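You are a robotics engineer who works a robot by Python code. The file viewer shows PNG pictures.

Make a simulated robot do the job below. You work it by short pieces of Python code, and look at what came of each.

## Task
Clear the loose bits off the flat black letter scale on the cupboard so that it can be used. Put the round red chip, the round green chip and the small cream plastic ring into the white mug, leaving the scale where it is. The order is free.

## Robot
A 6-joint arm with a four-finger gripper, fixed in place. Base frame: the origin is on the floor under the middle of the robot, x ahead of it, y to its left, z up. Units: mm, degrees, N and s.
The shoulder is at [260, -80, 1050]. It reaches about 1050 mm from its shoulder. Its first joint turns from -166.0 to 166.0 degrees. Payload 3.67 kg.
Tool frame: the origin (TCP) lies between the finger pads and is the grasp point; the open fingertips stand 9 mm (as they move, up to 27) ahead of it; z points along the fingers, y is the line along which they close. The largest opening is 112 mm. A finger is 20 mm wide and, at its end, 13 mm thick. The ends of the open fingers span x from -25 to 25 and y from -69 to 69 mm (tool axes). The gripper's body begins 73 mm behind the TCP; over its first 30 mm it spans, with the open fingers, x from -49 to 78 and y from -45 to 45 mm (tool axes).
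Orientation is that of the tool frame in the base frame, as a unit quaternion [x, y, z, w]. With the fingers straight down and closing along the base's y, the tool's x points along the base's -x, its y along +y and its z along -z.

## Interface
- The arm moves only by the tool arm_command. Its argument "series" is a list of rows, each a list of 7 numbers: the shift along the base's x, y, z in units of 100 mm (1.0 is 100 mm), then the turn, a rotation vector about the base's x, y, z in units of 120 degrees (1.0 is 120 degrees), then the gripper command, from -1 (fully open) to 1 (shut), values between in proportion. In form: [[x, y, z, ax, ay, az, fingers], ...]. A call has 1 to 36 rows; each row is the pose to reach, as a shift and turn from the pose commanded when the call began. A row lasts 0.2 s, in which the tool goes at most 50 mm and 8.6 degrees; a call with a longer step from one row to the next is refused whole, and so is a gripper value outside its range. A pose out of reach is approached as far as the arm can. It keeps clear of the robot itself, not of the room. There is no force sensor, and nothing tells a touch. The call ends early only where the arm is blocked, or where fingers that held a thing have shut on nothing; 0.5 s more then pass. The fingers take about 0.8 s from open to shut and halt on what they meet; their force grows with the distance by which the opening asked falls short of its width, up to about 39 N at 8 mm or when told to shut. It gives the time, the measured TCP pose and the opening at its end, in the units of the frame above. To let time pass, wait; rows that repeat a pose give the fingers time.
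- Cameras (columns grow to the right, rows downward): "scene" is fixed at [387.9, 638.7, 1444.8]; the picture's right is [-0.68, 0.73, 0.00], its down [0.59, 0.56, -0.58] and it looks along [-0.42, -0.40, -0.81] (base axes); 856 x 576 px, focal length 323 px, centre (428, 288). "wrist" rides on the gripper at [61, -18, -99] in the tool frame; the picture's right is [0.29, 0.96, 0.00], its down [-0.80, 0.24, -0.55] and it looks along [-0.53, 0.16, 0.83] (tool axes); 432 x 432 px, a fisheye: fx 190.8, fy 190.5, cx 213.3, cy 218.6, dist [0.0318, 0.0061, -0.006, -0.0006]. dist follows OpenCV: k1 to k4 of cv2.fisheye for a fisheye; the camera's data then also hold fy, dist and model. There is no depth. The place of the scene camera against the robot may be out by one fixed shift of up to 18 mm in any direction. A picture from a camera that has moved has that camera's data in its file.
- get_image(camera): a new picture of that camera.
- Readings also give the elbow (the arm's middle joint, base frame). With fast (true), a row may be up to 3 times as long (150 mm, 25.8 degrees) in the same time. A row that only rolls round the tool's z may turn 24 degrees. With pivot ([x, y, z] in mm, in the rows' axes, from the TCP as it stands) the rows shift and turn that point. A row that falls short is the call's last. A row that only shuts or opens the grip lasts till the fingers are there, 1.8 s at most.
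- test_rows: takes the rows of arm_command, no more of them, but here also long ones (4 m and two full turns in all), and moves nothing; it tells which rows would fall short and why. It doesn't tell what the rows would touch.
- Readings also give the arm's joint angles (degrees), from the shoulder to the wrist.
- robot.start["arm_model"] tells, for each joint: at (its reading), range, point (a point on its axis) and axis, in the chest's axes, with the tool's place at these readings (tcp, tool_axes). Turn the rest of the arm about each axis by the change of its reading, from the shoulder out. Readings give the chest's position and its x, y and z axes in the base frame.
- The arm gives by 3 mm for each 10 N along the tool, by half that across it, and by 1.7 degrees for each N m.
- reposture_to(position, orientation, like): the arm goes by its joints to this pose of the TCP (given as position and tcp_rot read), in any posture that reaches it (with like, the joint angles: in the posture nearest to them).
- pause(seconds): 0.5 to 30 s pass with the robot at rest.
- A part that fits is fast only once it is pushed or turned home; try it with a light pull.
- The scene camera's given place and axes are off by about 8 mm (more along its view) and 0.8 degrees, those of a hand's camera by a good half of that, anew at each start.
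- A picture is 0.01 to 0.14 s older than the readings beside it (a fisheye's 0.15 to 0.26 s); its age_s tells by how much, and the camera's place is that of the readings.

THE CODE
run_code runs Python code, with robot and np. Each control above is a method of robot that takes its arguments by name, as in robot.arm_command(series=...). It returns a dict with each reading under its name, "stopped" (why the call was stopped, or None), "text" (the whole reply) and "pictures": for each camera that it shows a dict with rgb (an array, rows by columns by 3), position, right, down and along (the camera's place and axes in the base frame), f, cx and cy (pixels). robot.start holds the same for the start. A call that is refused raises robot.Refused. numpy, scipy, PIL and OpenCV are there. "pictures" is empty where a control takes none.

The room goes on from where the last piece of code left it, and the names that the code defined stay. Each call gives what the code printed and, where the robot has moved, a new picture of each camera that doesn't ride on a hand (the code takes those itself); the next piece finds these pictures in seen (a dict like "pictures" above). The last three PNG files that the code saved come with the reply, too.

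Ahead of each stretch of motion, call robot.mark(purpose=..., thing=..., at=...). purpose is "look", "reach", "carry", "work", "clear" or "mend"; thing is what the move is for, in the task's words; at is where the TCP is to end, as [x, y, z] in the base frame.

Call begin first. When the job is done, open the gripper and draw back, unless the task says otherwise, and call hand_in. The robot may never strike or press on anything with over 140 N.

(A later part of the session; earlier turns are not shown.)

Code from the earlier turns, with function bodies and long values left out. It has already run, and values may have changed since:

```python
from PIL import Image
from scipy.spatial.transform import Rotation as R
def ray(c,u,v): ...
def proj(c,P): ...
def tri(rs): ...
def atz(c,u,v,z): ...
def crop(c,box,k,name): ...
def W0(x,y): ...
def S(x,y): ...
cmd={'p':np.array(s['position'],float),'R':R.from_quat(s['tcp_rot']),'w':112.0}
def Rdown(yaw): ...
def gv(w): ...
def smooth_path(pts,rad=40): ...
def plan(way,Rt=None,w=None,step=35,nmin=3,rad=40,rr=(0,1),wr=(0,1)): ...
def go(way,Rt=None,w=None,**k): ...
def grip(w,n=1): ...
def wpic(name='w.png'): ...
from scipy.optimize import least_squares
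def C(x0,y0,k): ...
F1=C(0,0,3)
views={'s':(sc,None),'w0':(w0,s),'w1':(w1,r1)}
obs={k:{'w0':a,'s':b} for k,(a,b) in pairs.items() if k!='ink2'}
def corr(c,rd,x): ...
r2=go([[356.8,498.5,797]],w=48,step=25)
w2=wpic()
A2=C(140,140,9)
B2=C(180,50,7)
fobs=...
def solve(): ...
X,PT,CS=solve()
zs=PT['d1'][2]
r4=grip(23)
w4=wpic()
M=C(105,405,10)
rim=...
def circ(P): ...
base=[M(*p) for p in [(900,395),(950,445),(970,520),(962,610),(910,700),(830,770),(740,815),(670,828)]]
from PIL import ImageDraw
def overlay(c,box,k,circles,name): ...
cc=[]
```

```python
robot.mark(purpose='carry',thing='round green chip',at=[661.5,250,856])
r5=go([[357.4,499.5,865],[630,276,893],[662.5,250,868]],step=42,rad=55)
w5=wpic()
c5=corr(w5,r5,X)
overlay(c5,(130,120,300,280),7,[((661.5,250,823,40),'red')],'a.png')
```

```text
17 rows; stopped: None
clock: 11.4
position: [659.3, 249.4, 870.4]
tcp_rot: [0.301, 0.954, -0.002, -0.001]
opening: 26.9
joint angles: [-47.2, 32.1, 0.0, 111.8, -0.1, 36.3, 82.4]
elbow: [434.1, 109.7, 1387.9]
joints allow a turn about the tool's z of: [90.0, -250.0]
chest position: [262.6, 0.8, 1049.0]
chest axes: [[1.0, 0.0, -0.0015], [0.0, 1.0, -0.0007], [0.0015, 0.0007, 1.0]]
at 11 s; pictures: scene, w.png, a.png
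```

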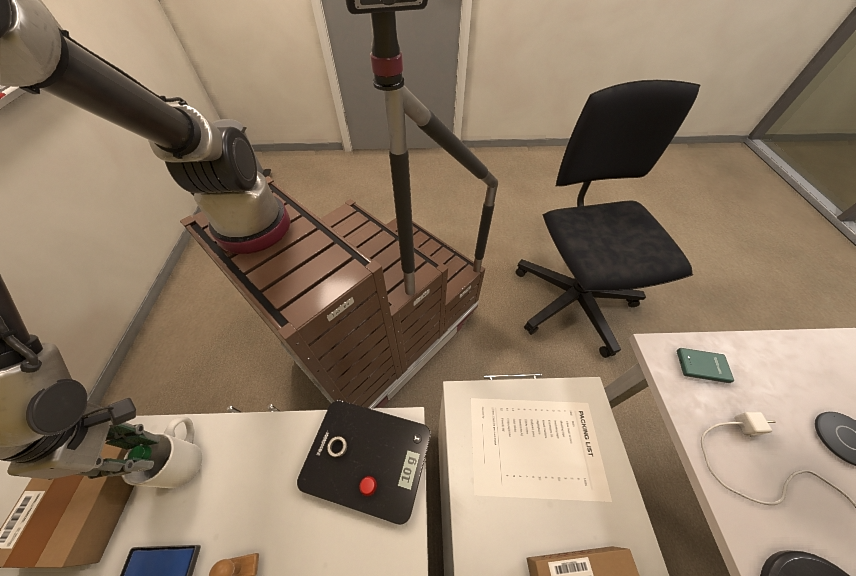

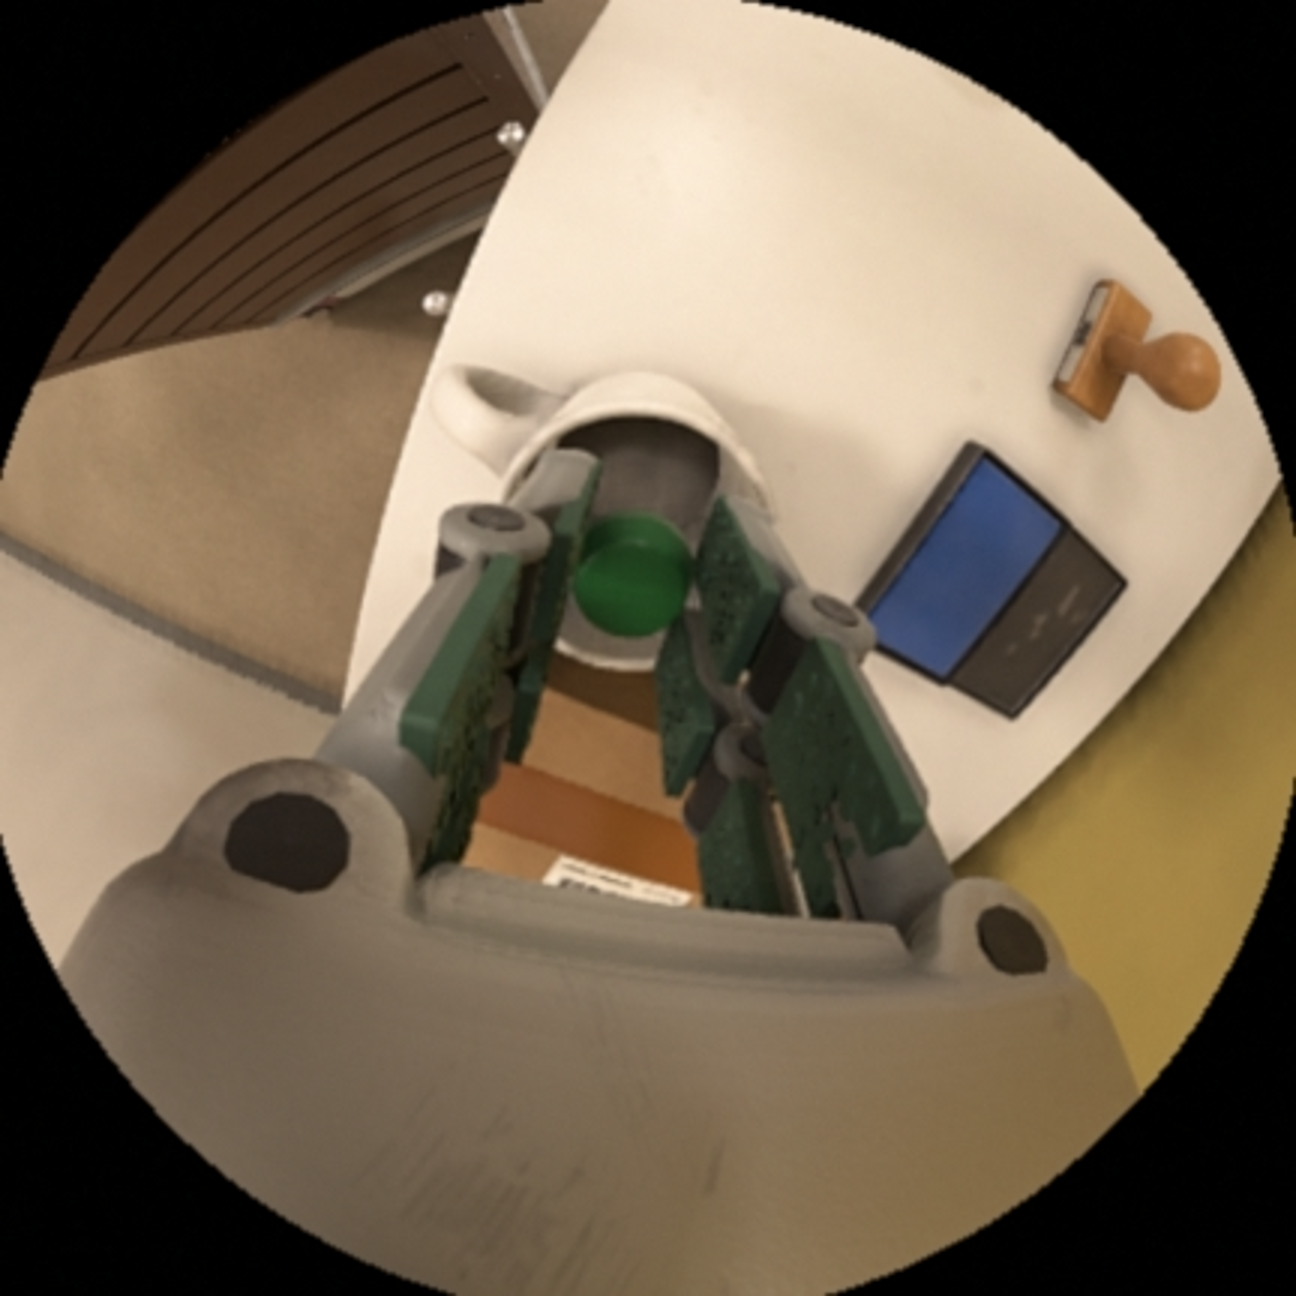

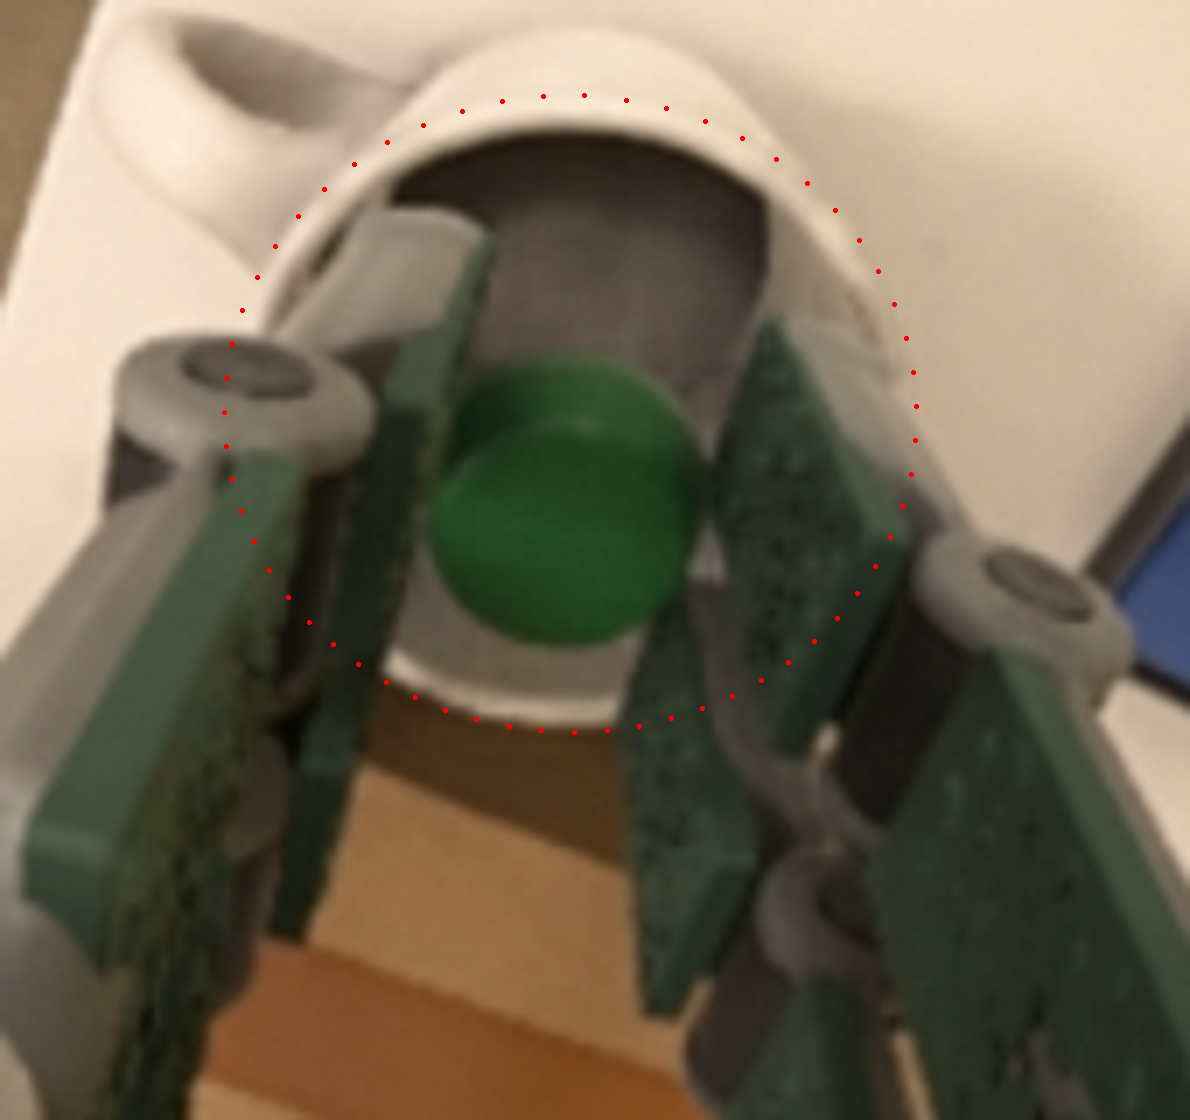

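```python
MUG=[664.3,250.3,851]
robot.mark(purpose='carry',thing='round green chip',at=[662,250,853])
r6=go([MUG],step=15,nmin=2)
robot.mark(purpose='clear',thing='round green chip',at=[662,250,853])
r7=grip(42)
w7=wpic()
```

```text
2 rows; stopped: None
clock: 12.2
position: [661.0, 249.2, 852.9]
tcp_rot: [0.303, 0.953, -0.003, -0.001]
opening: 26.9
joint angles: [-47.1, 33.9, 0.0, 111.8, -0.2, 34.5, 82.4]
elbow: [439.1, 117.5, 1382.4]
joints allow a turn about the tool's z of: [90.0, -250.0]
chest position: [262.6, 0.8, 1049.1]
chest axes: [[1.0, 0.0, -0.0015], [0.0, 1.0, -0.0007], [0.0015, 0.0007, 1.0]]
stopped: None
clock: 13.0
position: [663.5, 250.5, 852.5]
tcp_rot: [0.302, 0.953, -0.001, 0.0]
opening: 41.9
joint angles: [-47.0, 33.9, 0.0, 111.9, -0.2, 34.1, 82.3]
elbow: [446.8, 117.7, 1380.9]
joints allow a turn about the tool's z of: [90.0, -250.0]
chest position: [262.6, 0.8, 1049.0]
chest axes: [[1.0, 0.0, -0.0015], [0.0, 1.0, -0.0007], [0.0015, 0.0007, 1.0]]
at 13 s; pictures: scene, w.png
```

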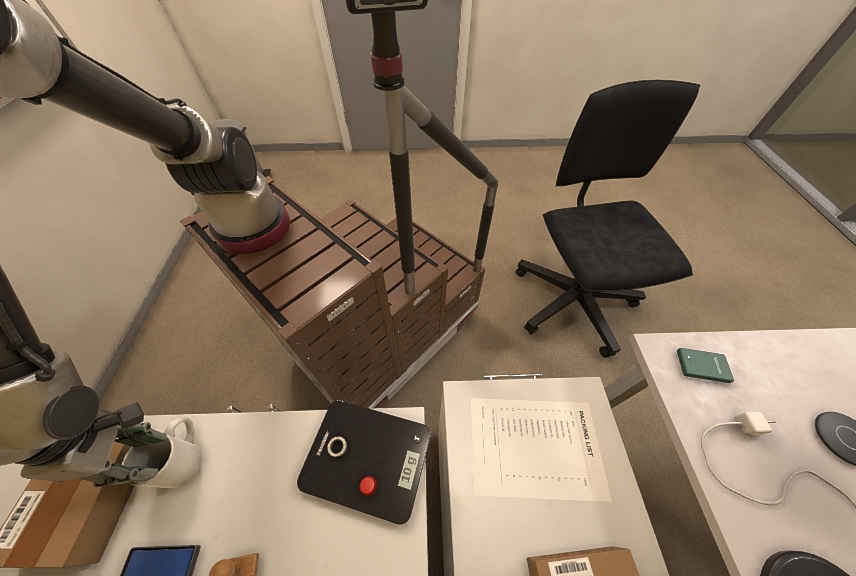

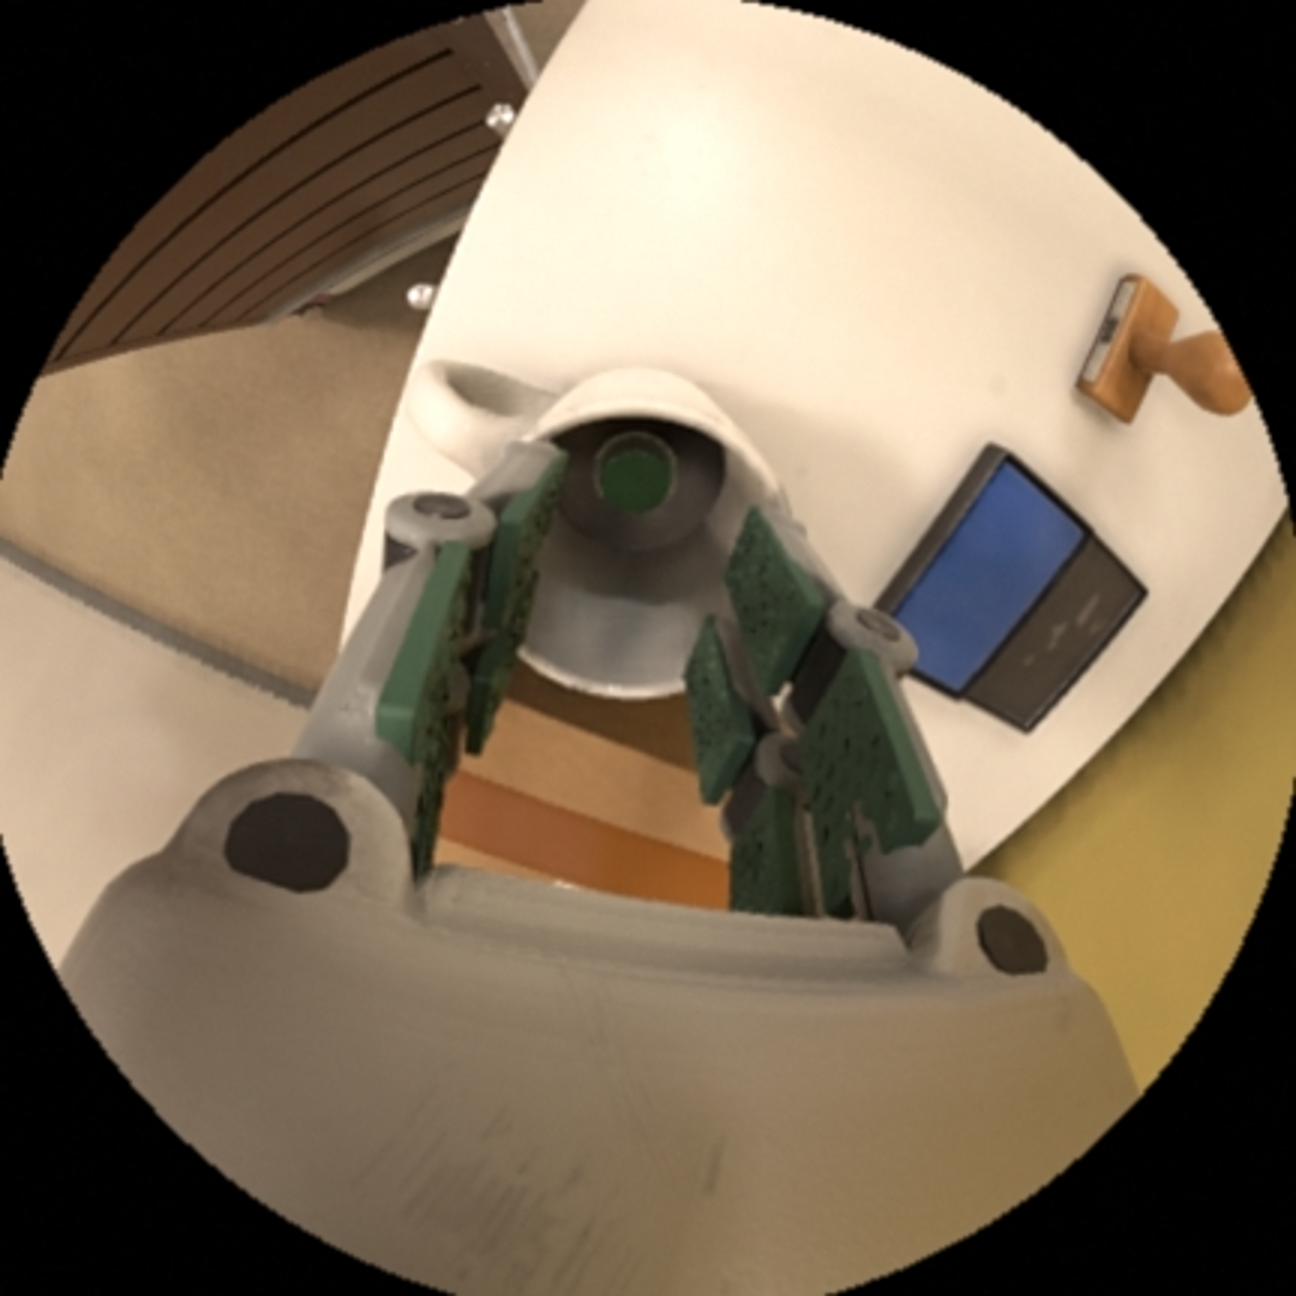

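```python
robot.mark(purpose='reach',thing='round red chip',at=[435.7,542,775.5])
r8=go([[655,262,885],[436.5,542.3,862],[436.5,542.3,774]],w=50,step=42,rad=50,wr=(0.15,0.3))
w8=wpic()
c8=corr(w8,r8,X)
overlay(c8,(140,130,300,270),7,[((435.7,542,757.5,13),'cyan'),((435.7,542,746.3,15.7),'yellow')],'a.png')
```

```text
17 rows; stopped: None
clock: 16.8
position: [435.4, 540.3, 776.8]
tcp_rot: [0.302, 0.953, 0.0, 0.0]
opening: 50.1
joint angles: [-80.4, 53.2, 0.0, 85.7, 0.1, 41.1, 115.6]
elbow: [319.9, 276.8, 1273.5]
joints allow a turn about the tool's z of: [50.0, -280.0]
chest position: [261.6, 1.9, 1049.2]
chest axes: [[1.0, 0.0, -0.0012], [0.0, 1.0, -0.0016], [0.0012, 0.0016, 1.0]]
at 17 s; pictures: scene, w.png, a.png
```

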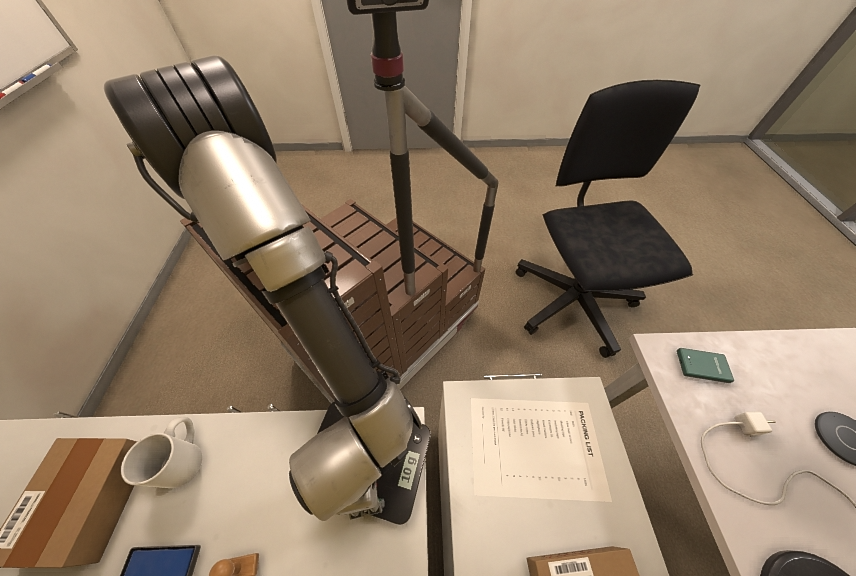

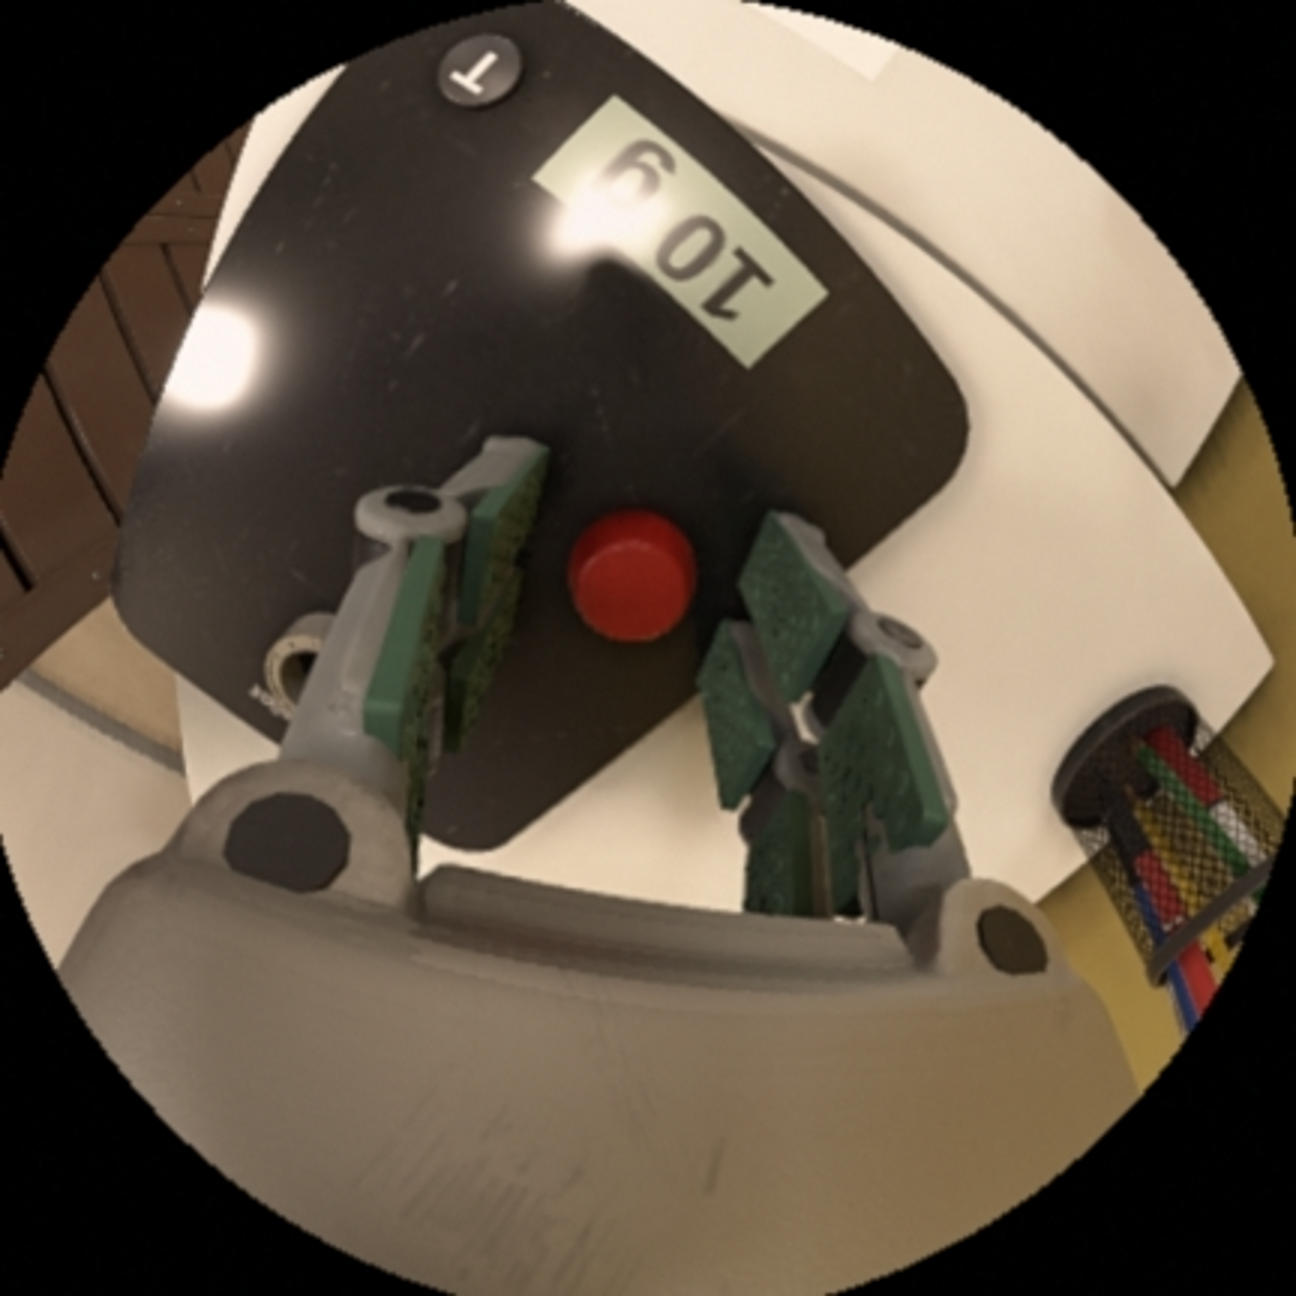

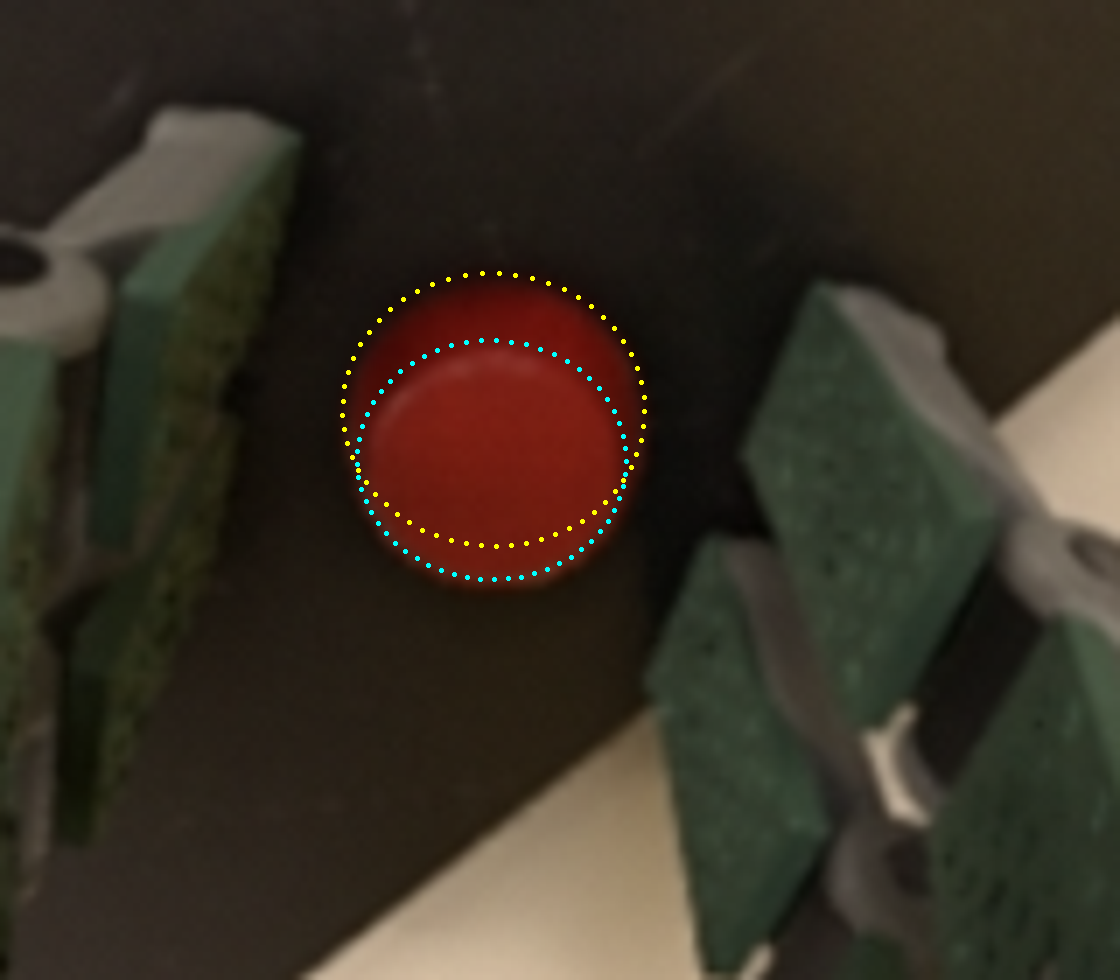

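```python
r9=grip(23)
if 25<r9['opening']<32:
    robot.mark(purpose='carry',thing='round red chip',at=[662,250,853])
    MUG=[663.3,250,851]
    r10=go([[436.5,542.3,862],[648,270,890],MUG],step=42,rad=50)
w10=wpic()
```

```text
stopped: None
clock: 17.8
position: [435.7, 540.4, 776.3]
tcp_rot: [0.302, 0.953, -0.001, 0.0]
opening: 27.4
joint angles: [-80.4, 53.3, 0.0, 85.5, 0.2, 41.2, 115.4]
elbow: [321.8, 279.9, 1270.4]
joints allow a turn about the tool's z of: [50.0, -280.0]
chest position: [261.7, 1.9, 1049.2]
chest axes: [[1.0, 0.0, -0.0012], [0.0, 1.0, -0.0015], [0.0012, 0.0015, 1.0]]
17 rows; stopped: stopped in row 6: the held thing left the tool; the commanded pose is now the measured one
clock: 19.4
position: [465.7, 501.1, 865.4]
tcp_rot: [0.302, 0.953, 0.0, 0.001]
opening: 22.8
joint angles: [-77.0, 42.1, 0.0, 92.1, -0.1, 45.7, 112.2]
elbow: [330.5, 224.7, 1340.6]
joints allow a turn about the tool's z of: [60.0, -280.0]
chest position: [261.6, 1.9, 1049.2]
chest axes: [[1.0, 0.0003, -0.0012], [-0.0003, 1.0, -0.0014], [0.0012, 0.0014, 1.0]]
stopped in row 6: the held thing left the tool; the commanded pose is now the measured one
at 19 s; pictures: scene, w.png
```

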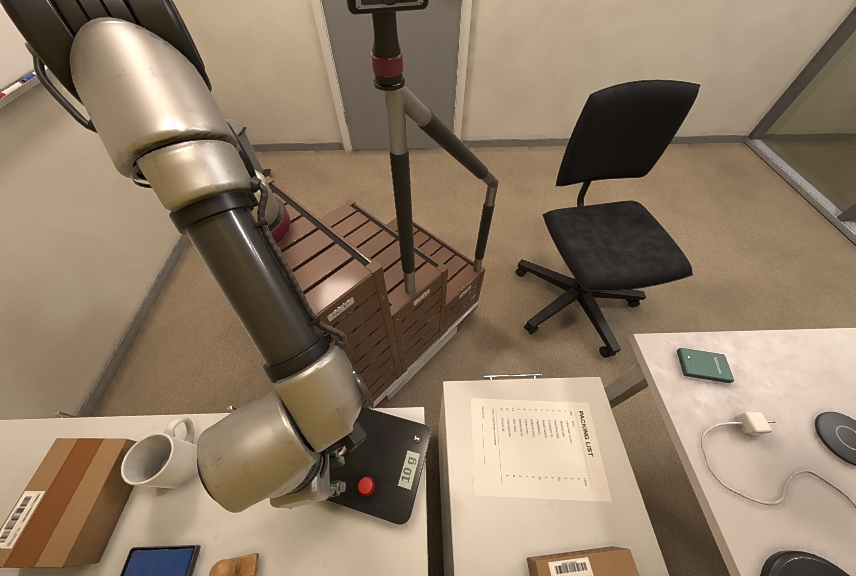

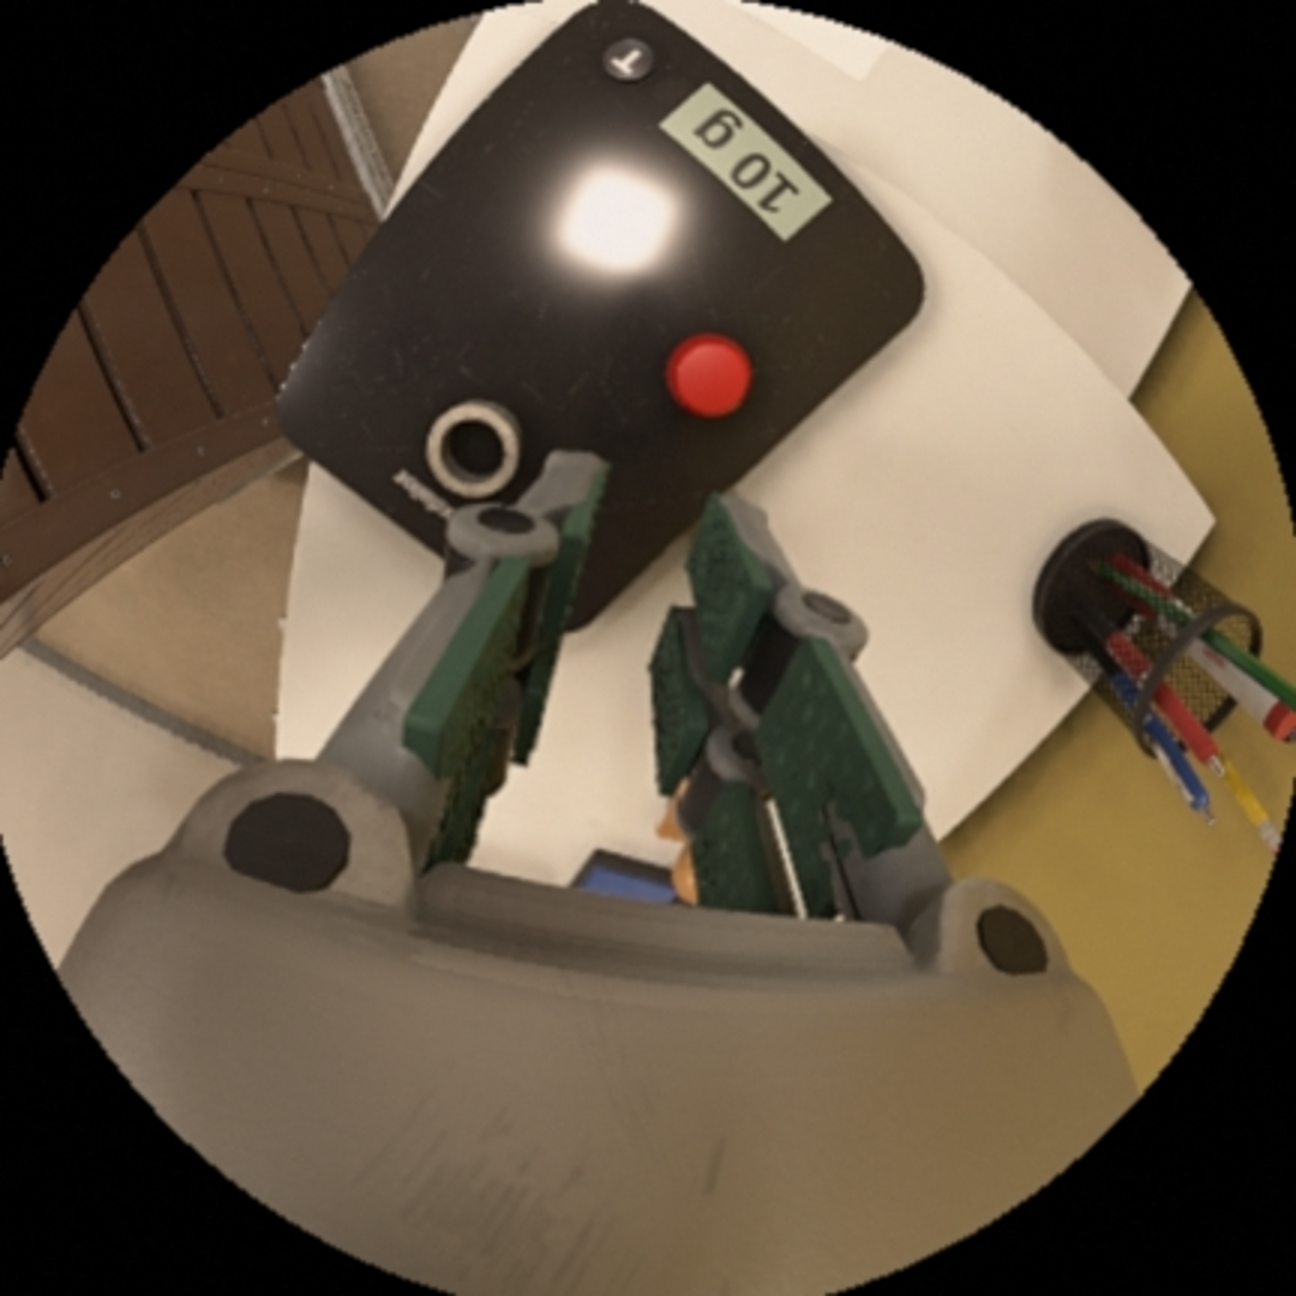

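```python
cmd.update(p=np.array(r10['position'],float),R=R.from_quat(r10['tcp_rot']),w=23)
crop(w10,(130,10,290,180),7,'a.png')
crop(w10,(170,140,270,250),11,'b.png')
crop(w8,(140,0,290,140),8,'c.png')
```

```text
at 19 s; pictures: a.png, b.png, c.png
```

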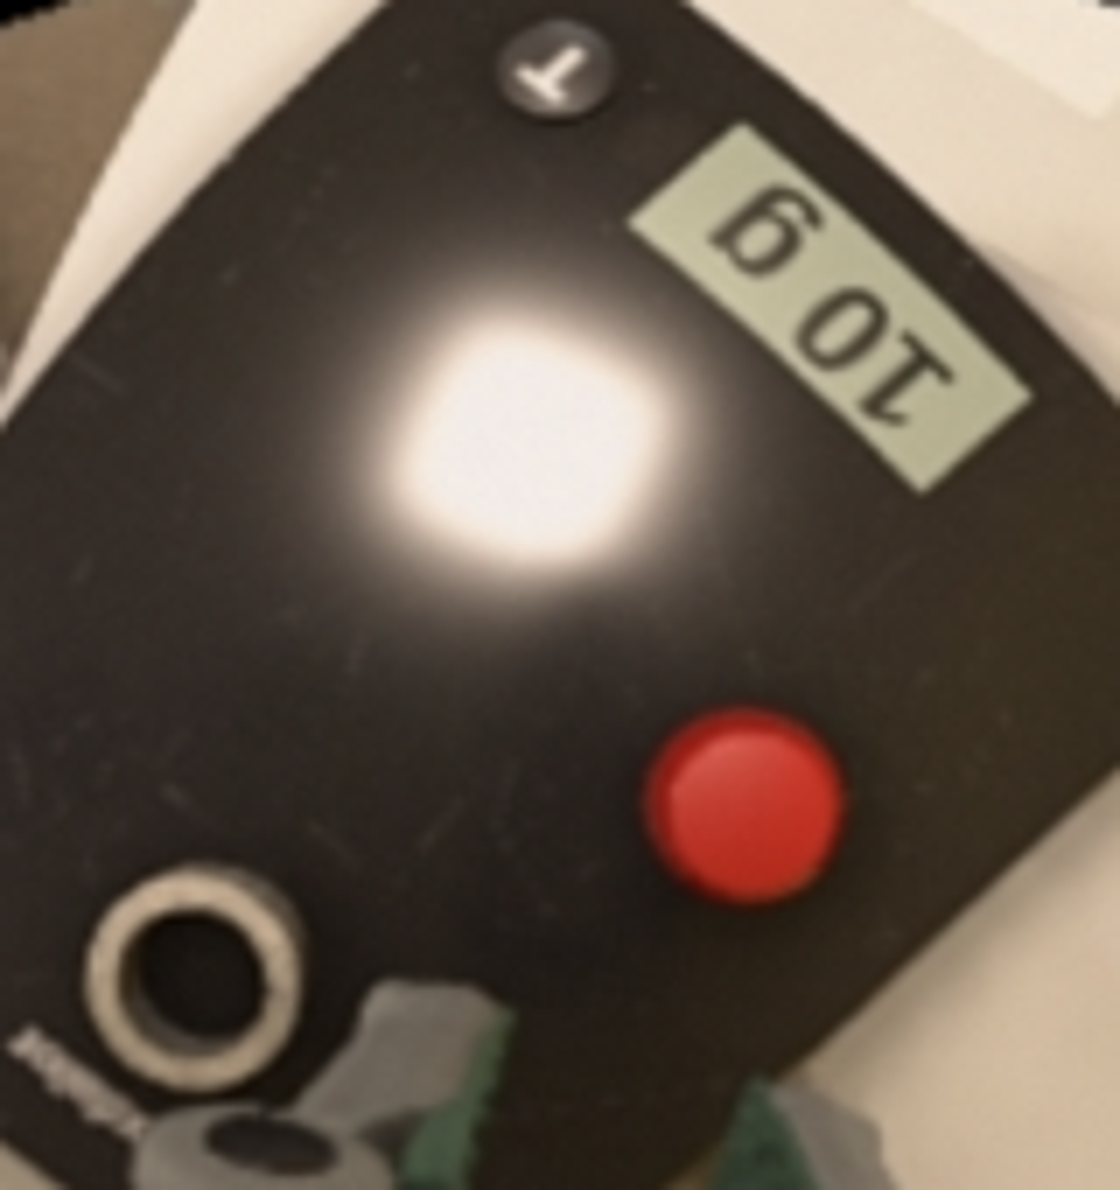

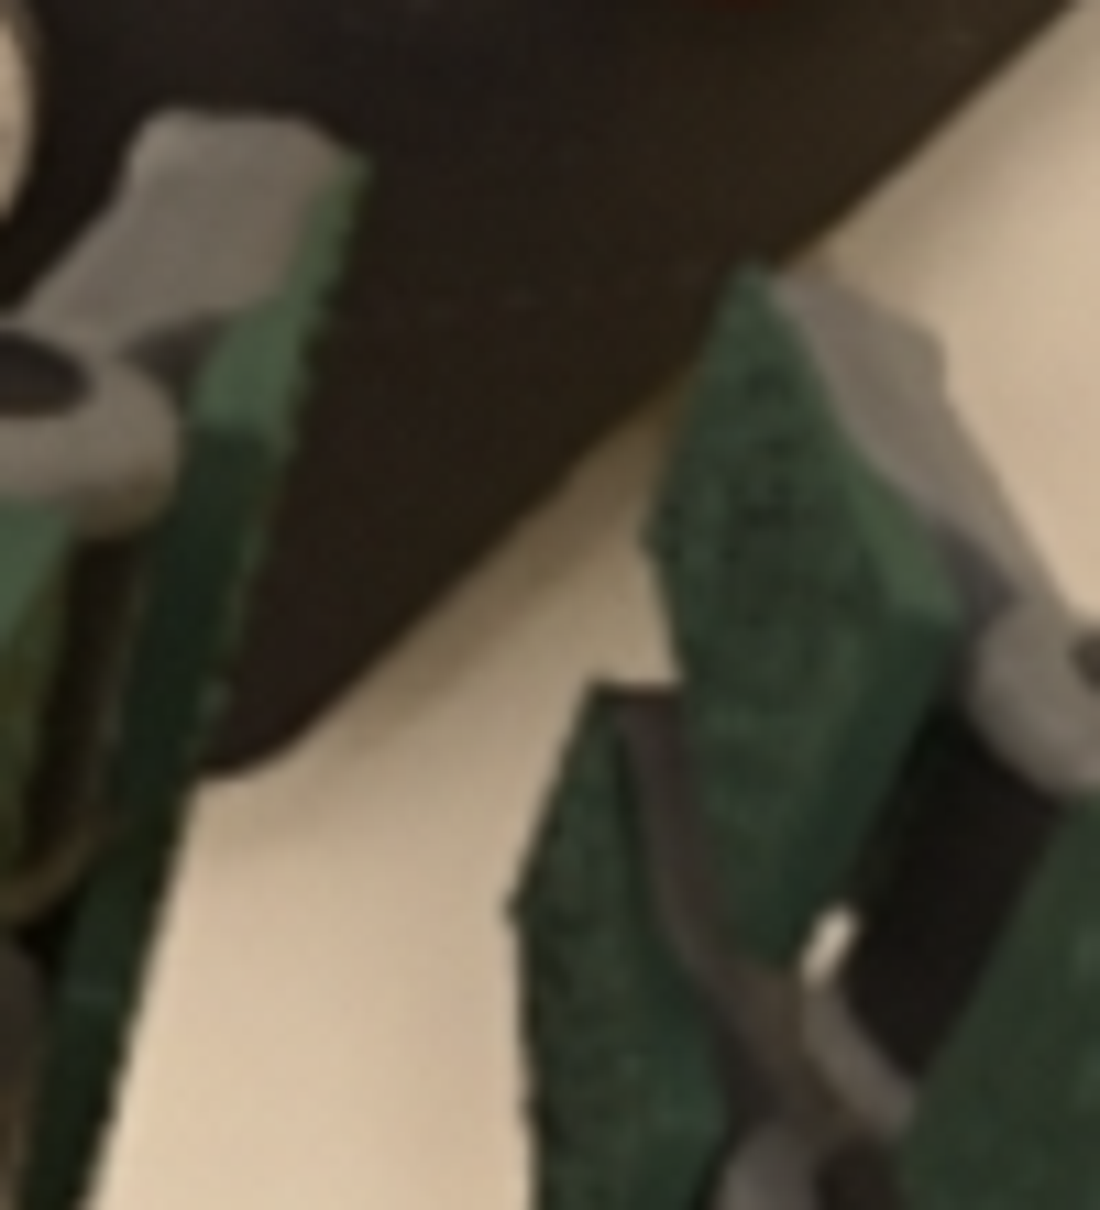

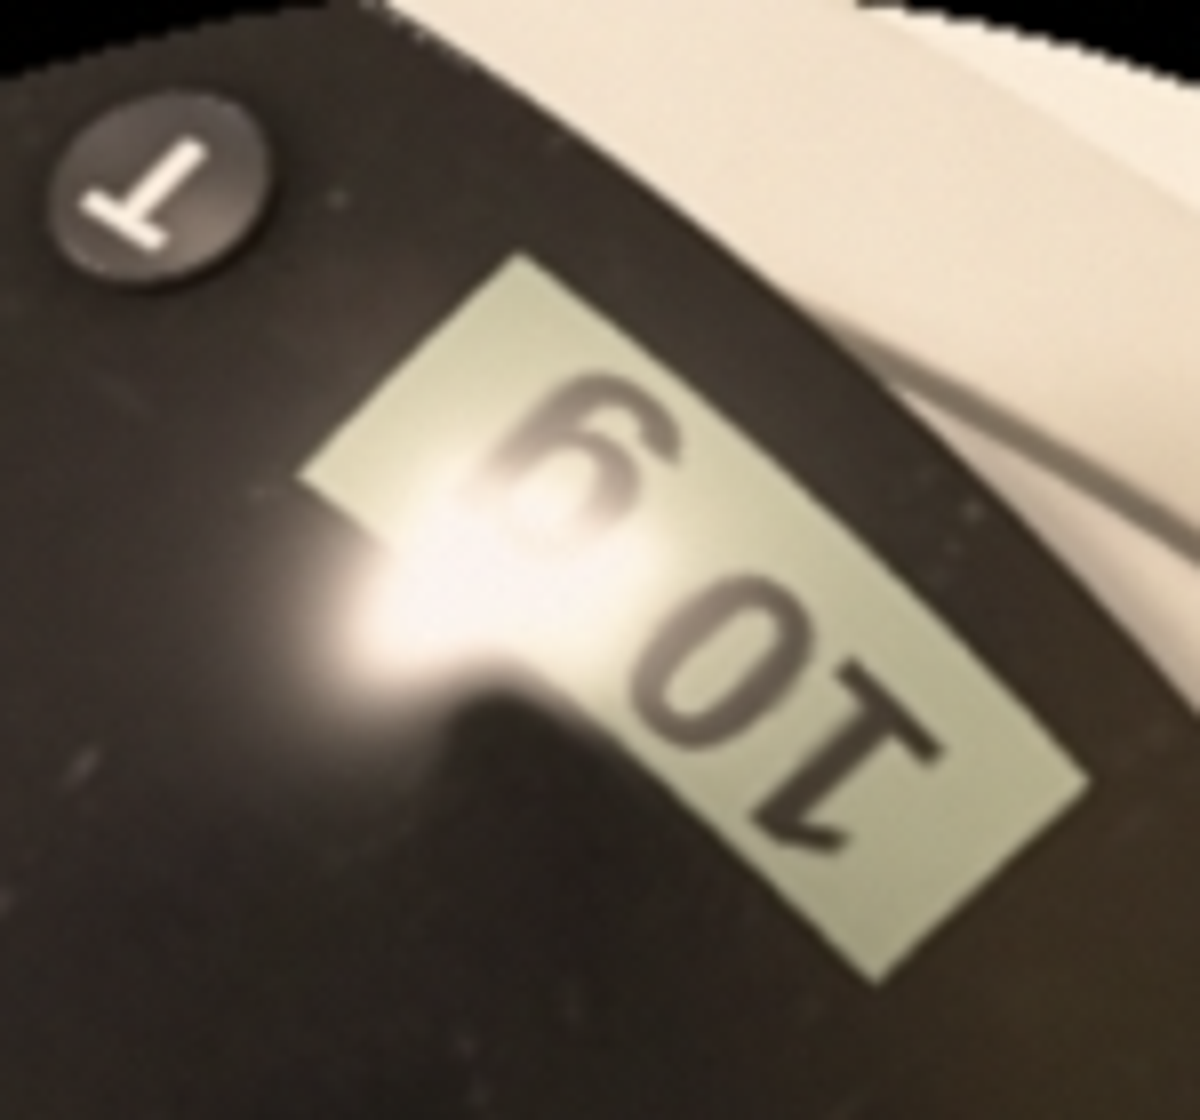

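```python
A10=C(130,10,7);B10=C(170,140,11);C8=C(140,0,8);A4=C(140,130,6)
views.update(w4=(w4,r4),w8=(w8,r8),w10=(w10,r10))
for k,p in {'ring':A10(190,982),'T':A10(555,68),'d1':A10(626,222),'d2':A10(742,120),'d3':A10(1036,397),'d4':A10(921,496),'c3':F1(1216,521)}.items(): obs[k]['w10']=p
for k,p in {'T':C8(160,185),'d1':C8(296,475),'d2':C8(520,250),'d3':C8(1093,780),'d4':C8(876,988),'c3':F1(1275,660)}.items(): obs[k]['w8']=p
for k,p in {'T':F1(805,349),'d1':A4(831,145),'d2':A4(986,6),'d3':A4(1212,351),'d4':A4(1081,463),'c3':F1(1274,742)}.items(): obs[k]['w4']=p
fobs+=[('w10',r10,25,-1,B10(371,157)),('w10',r10,25,1,B10(738,258)),('w10',r10,5,1,B10(638,540)),('w10',r10,-5,1,B10(590,680)),('w10',r10,-25,1,B10(503,908))]
X,PT,CS=solve()
zs=PT['d1'][2]
print('red top',atz(CS['w10'],*A10(752,815),zs+10.5).round(1))
print('red base',circ([atz(CS['w10'],*A10(*p),zs) for p in [(642,805),(672,735),(745,706),(818,735),(848,802),(672,876)]]))
print('ring',circ([atz(CS['w10'],*A10(*p),PT['ring'][2]) for p in [(83,978),(190,872),(300,985),(190,1093)]]))
# tips by the side finger's outer end
Rt=R.from_quat(r10['tcp_rot']);c=corr(w10,r10,X)
for p in (B10(371,157),B10(300,118),B10(160,112),B10(738,258),B10(820,272),B10(940,335)):
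    o,d=ray(c,*p); o=Rt.inv().apply(o-r10['position']); d=Rt.inv().apply(d)
    print((o+d*(25-o[0])/d[0]).round(1))
```

```text
res p1 w0 [-1.1  0.1]
res p2 s [-0.1  0.7]
fres w0 5 -1 [-0.1 -0.9]
fres w10 25 1 [-0.2  1. ]
fres w10 -5 1 [-0.  -0.7]
scene [ 6.800e+00  1.637e+01 -8.090e+00  1.000e-02 -1.300e-01  1.300e-01] wrist [-4.28  3.77  4.26 -0.11 -0.34  0.42] tips {22.8: array([29.9,  0.4,  0.9]), 47.7: array([26.6,  0.1, -2. ]), 55.4: array([23.2, -0.2, -1.3]), 112.0: array([8.9, 0.6, 0.8])}
green [356.  498.5 756.6] [0.8 0.8 1.7]
red [435.2 541.2 757.3] [1.  1.  2.6]
ring [433.6 449.2 756.2] [0.8 0.8 1.2]
T [317.4 550.  747.9] [0.6 0.8 1.1]
corner [260.  514.2 725.8] [0.8 0.8 2.2]
d1 [344.6 551.3 745.6] [0.7 0.8 1. ]
d2 [332.9 573.1 745.6] [0.7 0.8 1. ]
d3 [386.6 602.1 745.7] [0.7 0.8 1. ]
d4 [398.5 580.2 745.8] [0.7 0.8 1. ]
ink1 [690.6 394.7 730. ] [2.2 1.6 3.6]
p1 [138.  562.1 594.3] [1.1 1.2 2. ]
p2 [296.1 700.6 594.8] [1.  1.3 2. ]
p3 [100.1 922.6 594.3] [1.5 2.  2. ]
c1 [152.5 480.  594.5] [1.  1.1 1.9]
c2 [-143.5  779.3  594.5] [1.7 2.3 2. ]
c3 [576. 831. 728.] [2.  2.4 1.8]
c4 [543.9 872.  594.4] [2.2 2.4 2. ]
red top [438.5 539.5 756.1]
red base (array([438.5, 539.8]), np.float64(16.1), np.float64(0.05))
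ring (array([434.1, 449. ]), np.float64(18.1), np.float64(0.16))
[ 25.  -10.9  31.6]
[ 25.  -15.8  36.6]
[ 25.  -24.   29.4]
[25.  13.1 32.6]
[25.  19.2 35.5]
[25.  26.5 29.4]
at 19 s; pictures: none, as the robot has not moved
```

```python
robot.mark(purpose='mend',thing='round red chip',at=[438.5,539.7,773])
r11=go([[438.8,540.2,828],[438.8,540.2,780]],w=46,step=30,rad=25,wr=(0,0.25))
w11=wpic()
c11=corr(w11,r11,X)
overlay(c11,(170,150,260,230),12,[((438.5,539.7,756.2,13),'cyan'),((438.5,539.7,745.6,16),'yellow')],'a.png')
```

```text
6 rows; stopped: None
clock: 21.0
position: [439.0, 541.7, 780.3]
tcp_rot: [0.302, 0.953, -0.002, 0.001]
opening: 45.8
joint angles: [-80.1, 52.9, 0.0, 85.4, -0.1, 41.7, 115.3]
elbow: [320.2, 279.1, 1273.7]
joints allow a turn about the tool's z of: [50.0, -280.0]
chest position: [261.6, 1.9, 1049.2]
chest axes: [[1.0, 0.0001, -0.0012], [-0.0001, 1.0, -0.0016], [0.0012, 0.0016, 1.0]]
at 21 s; pictures: scene, w.png, a.png
```

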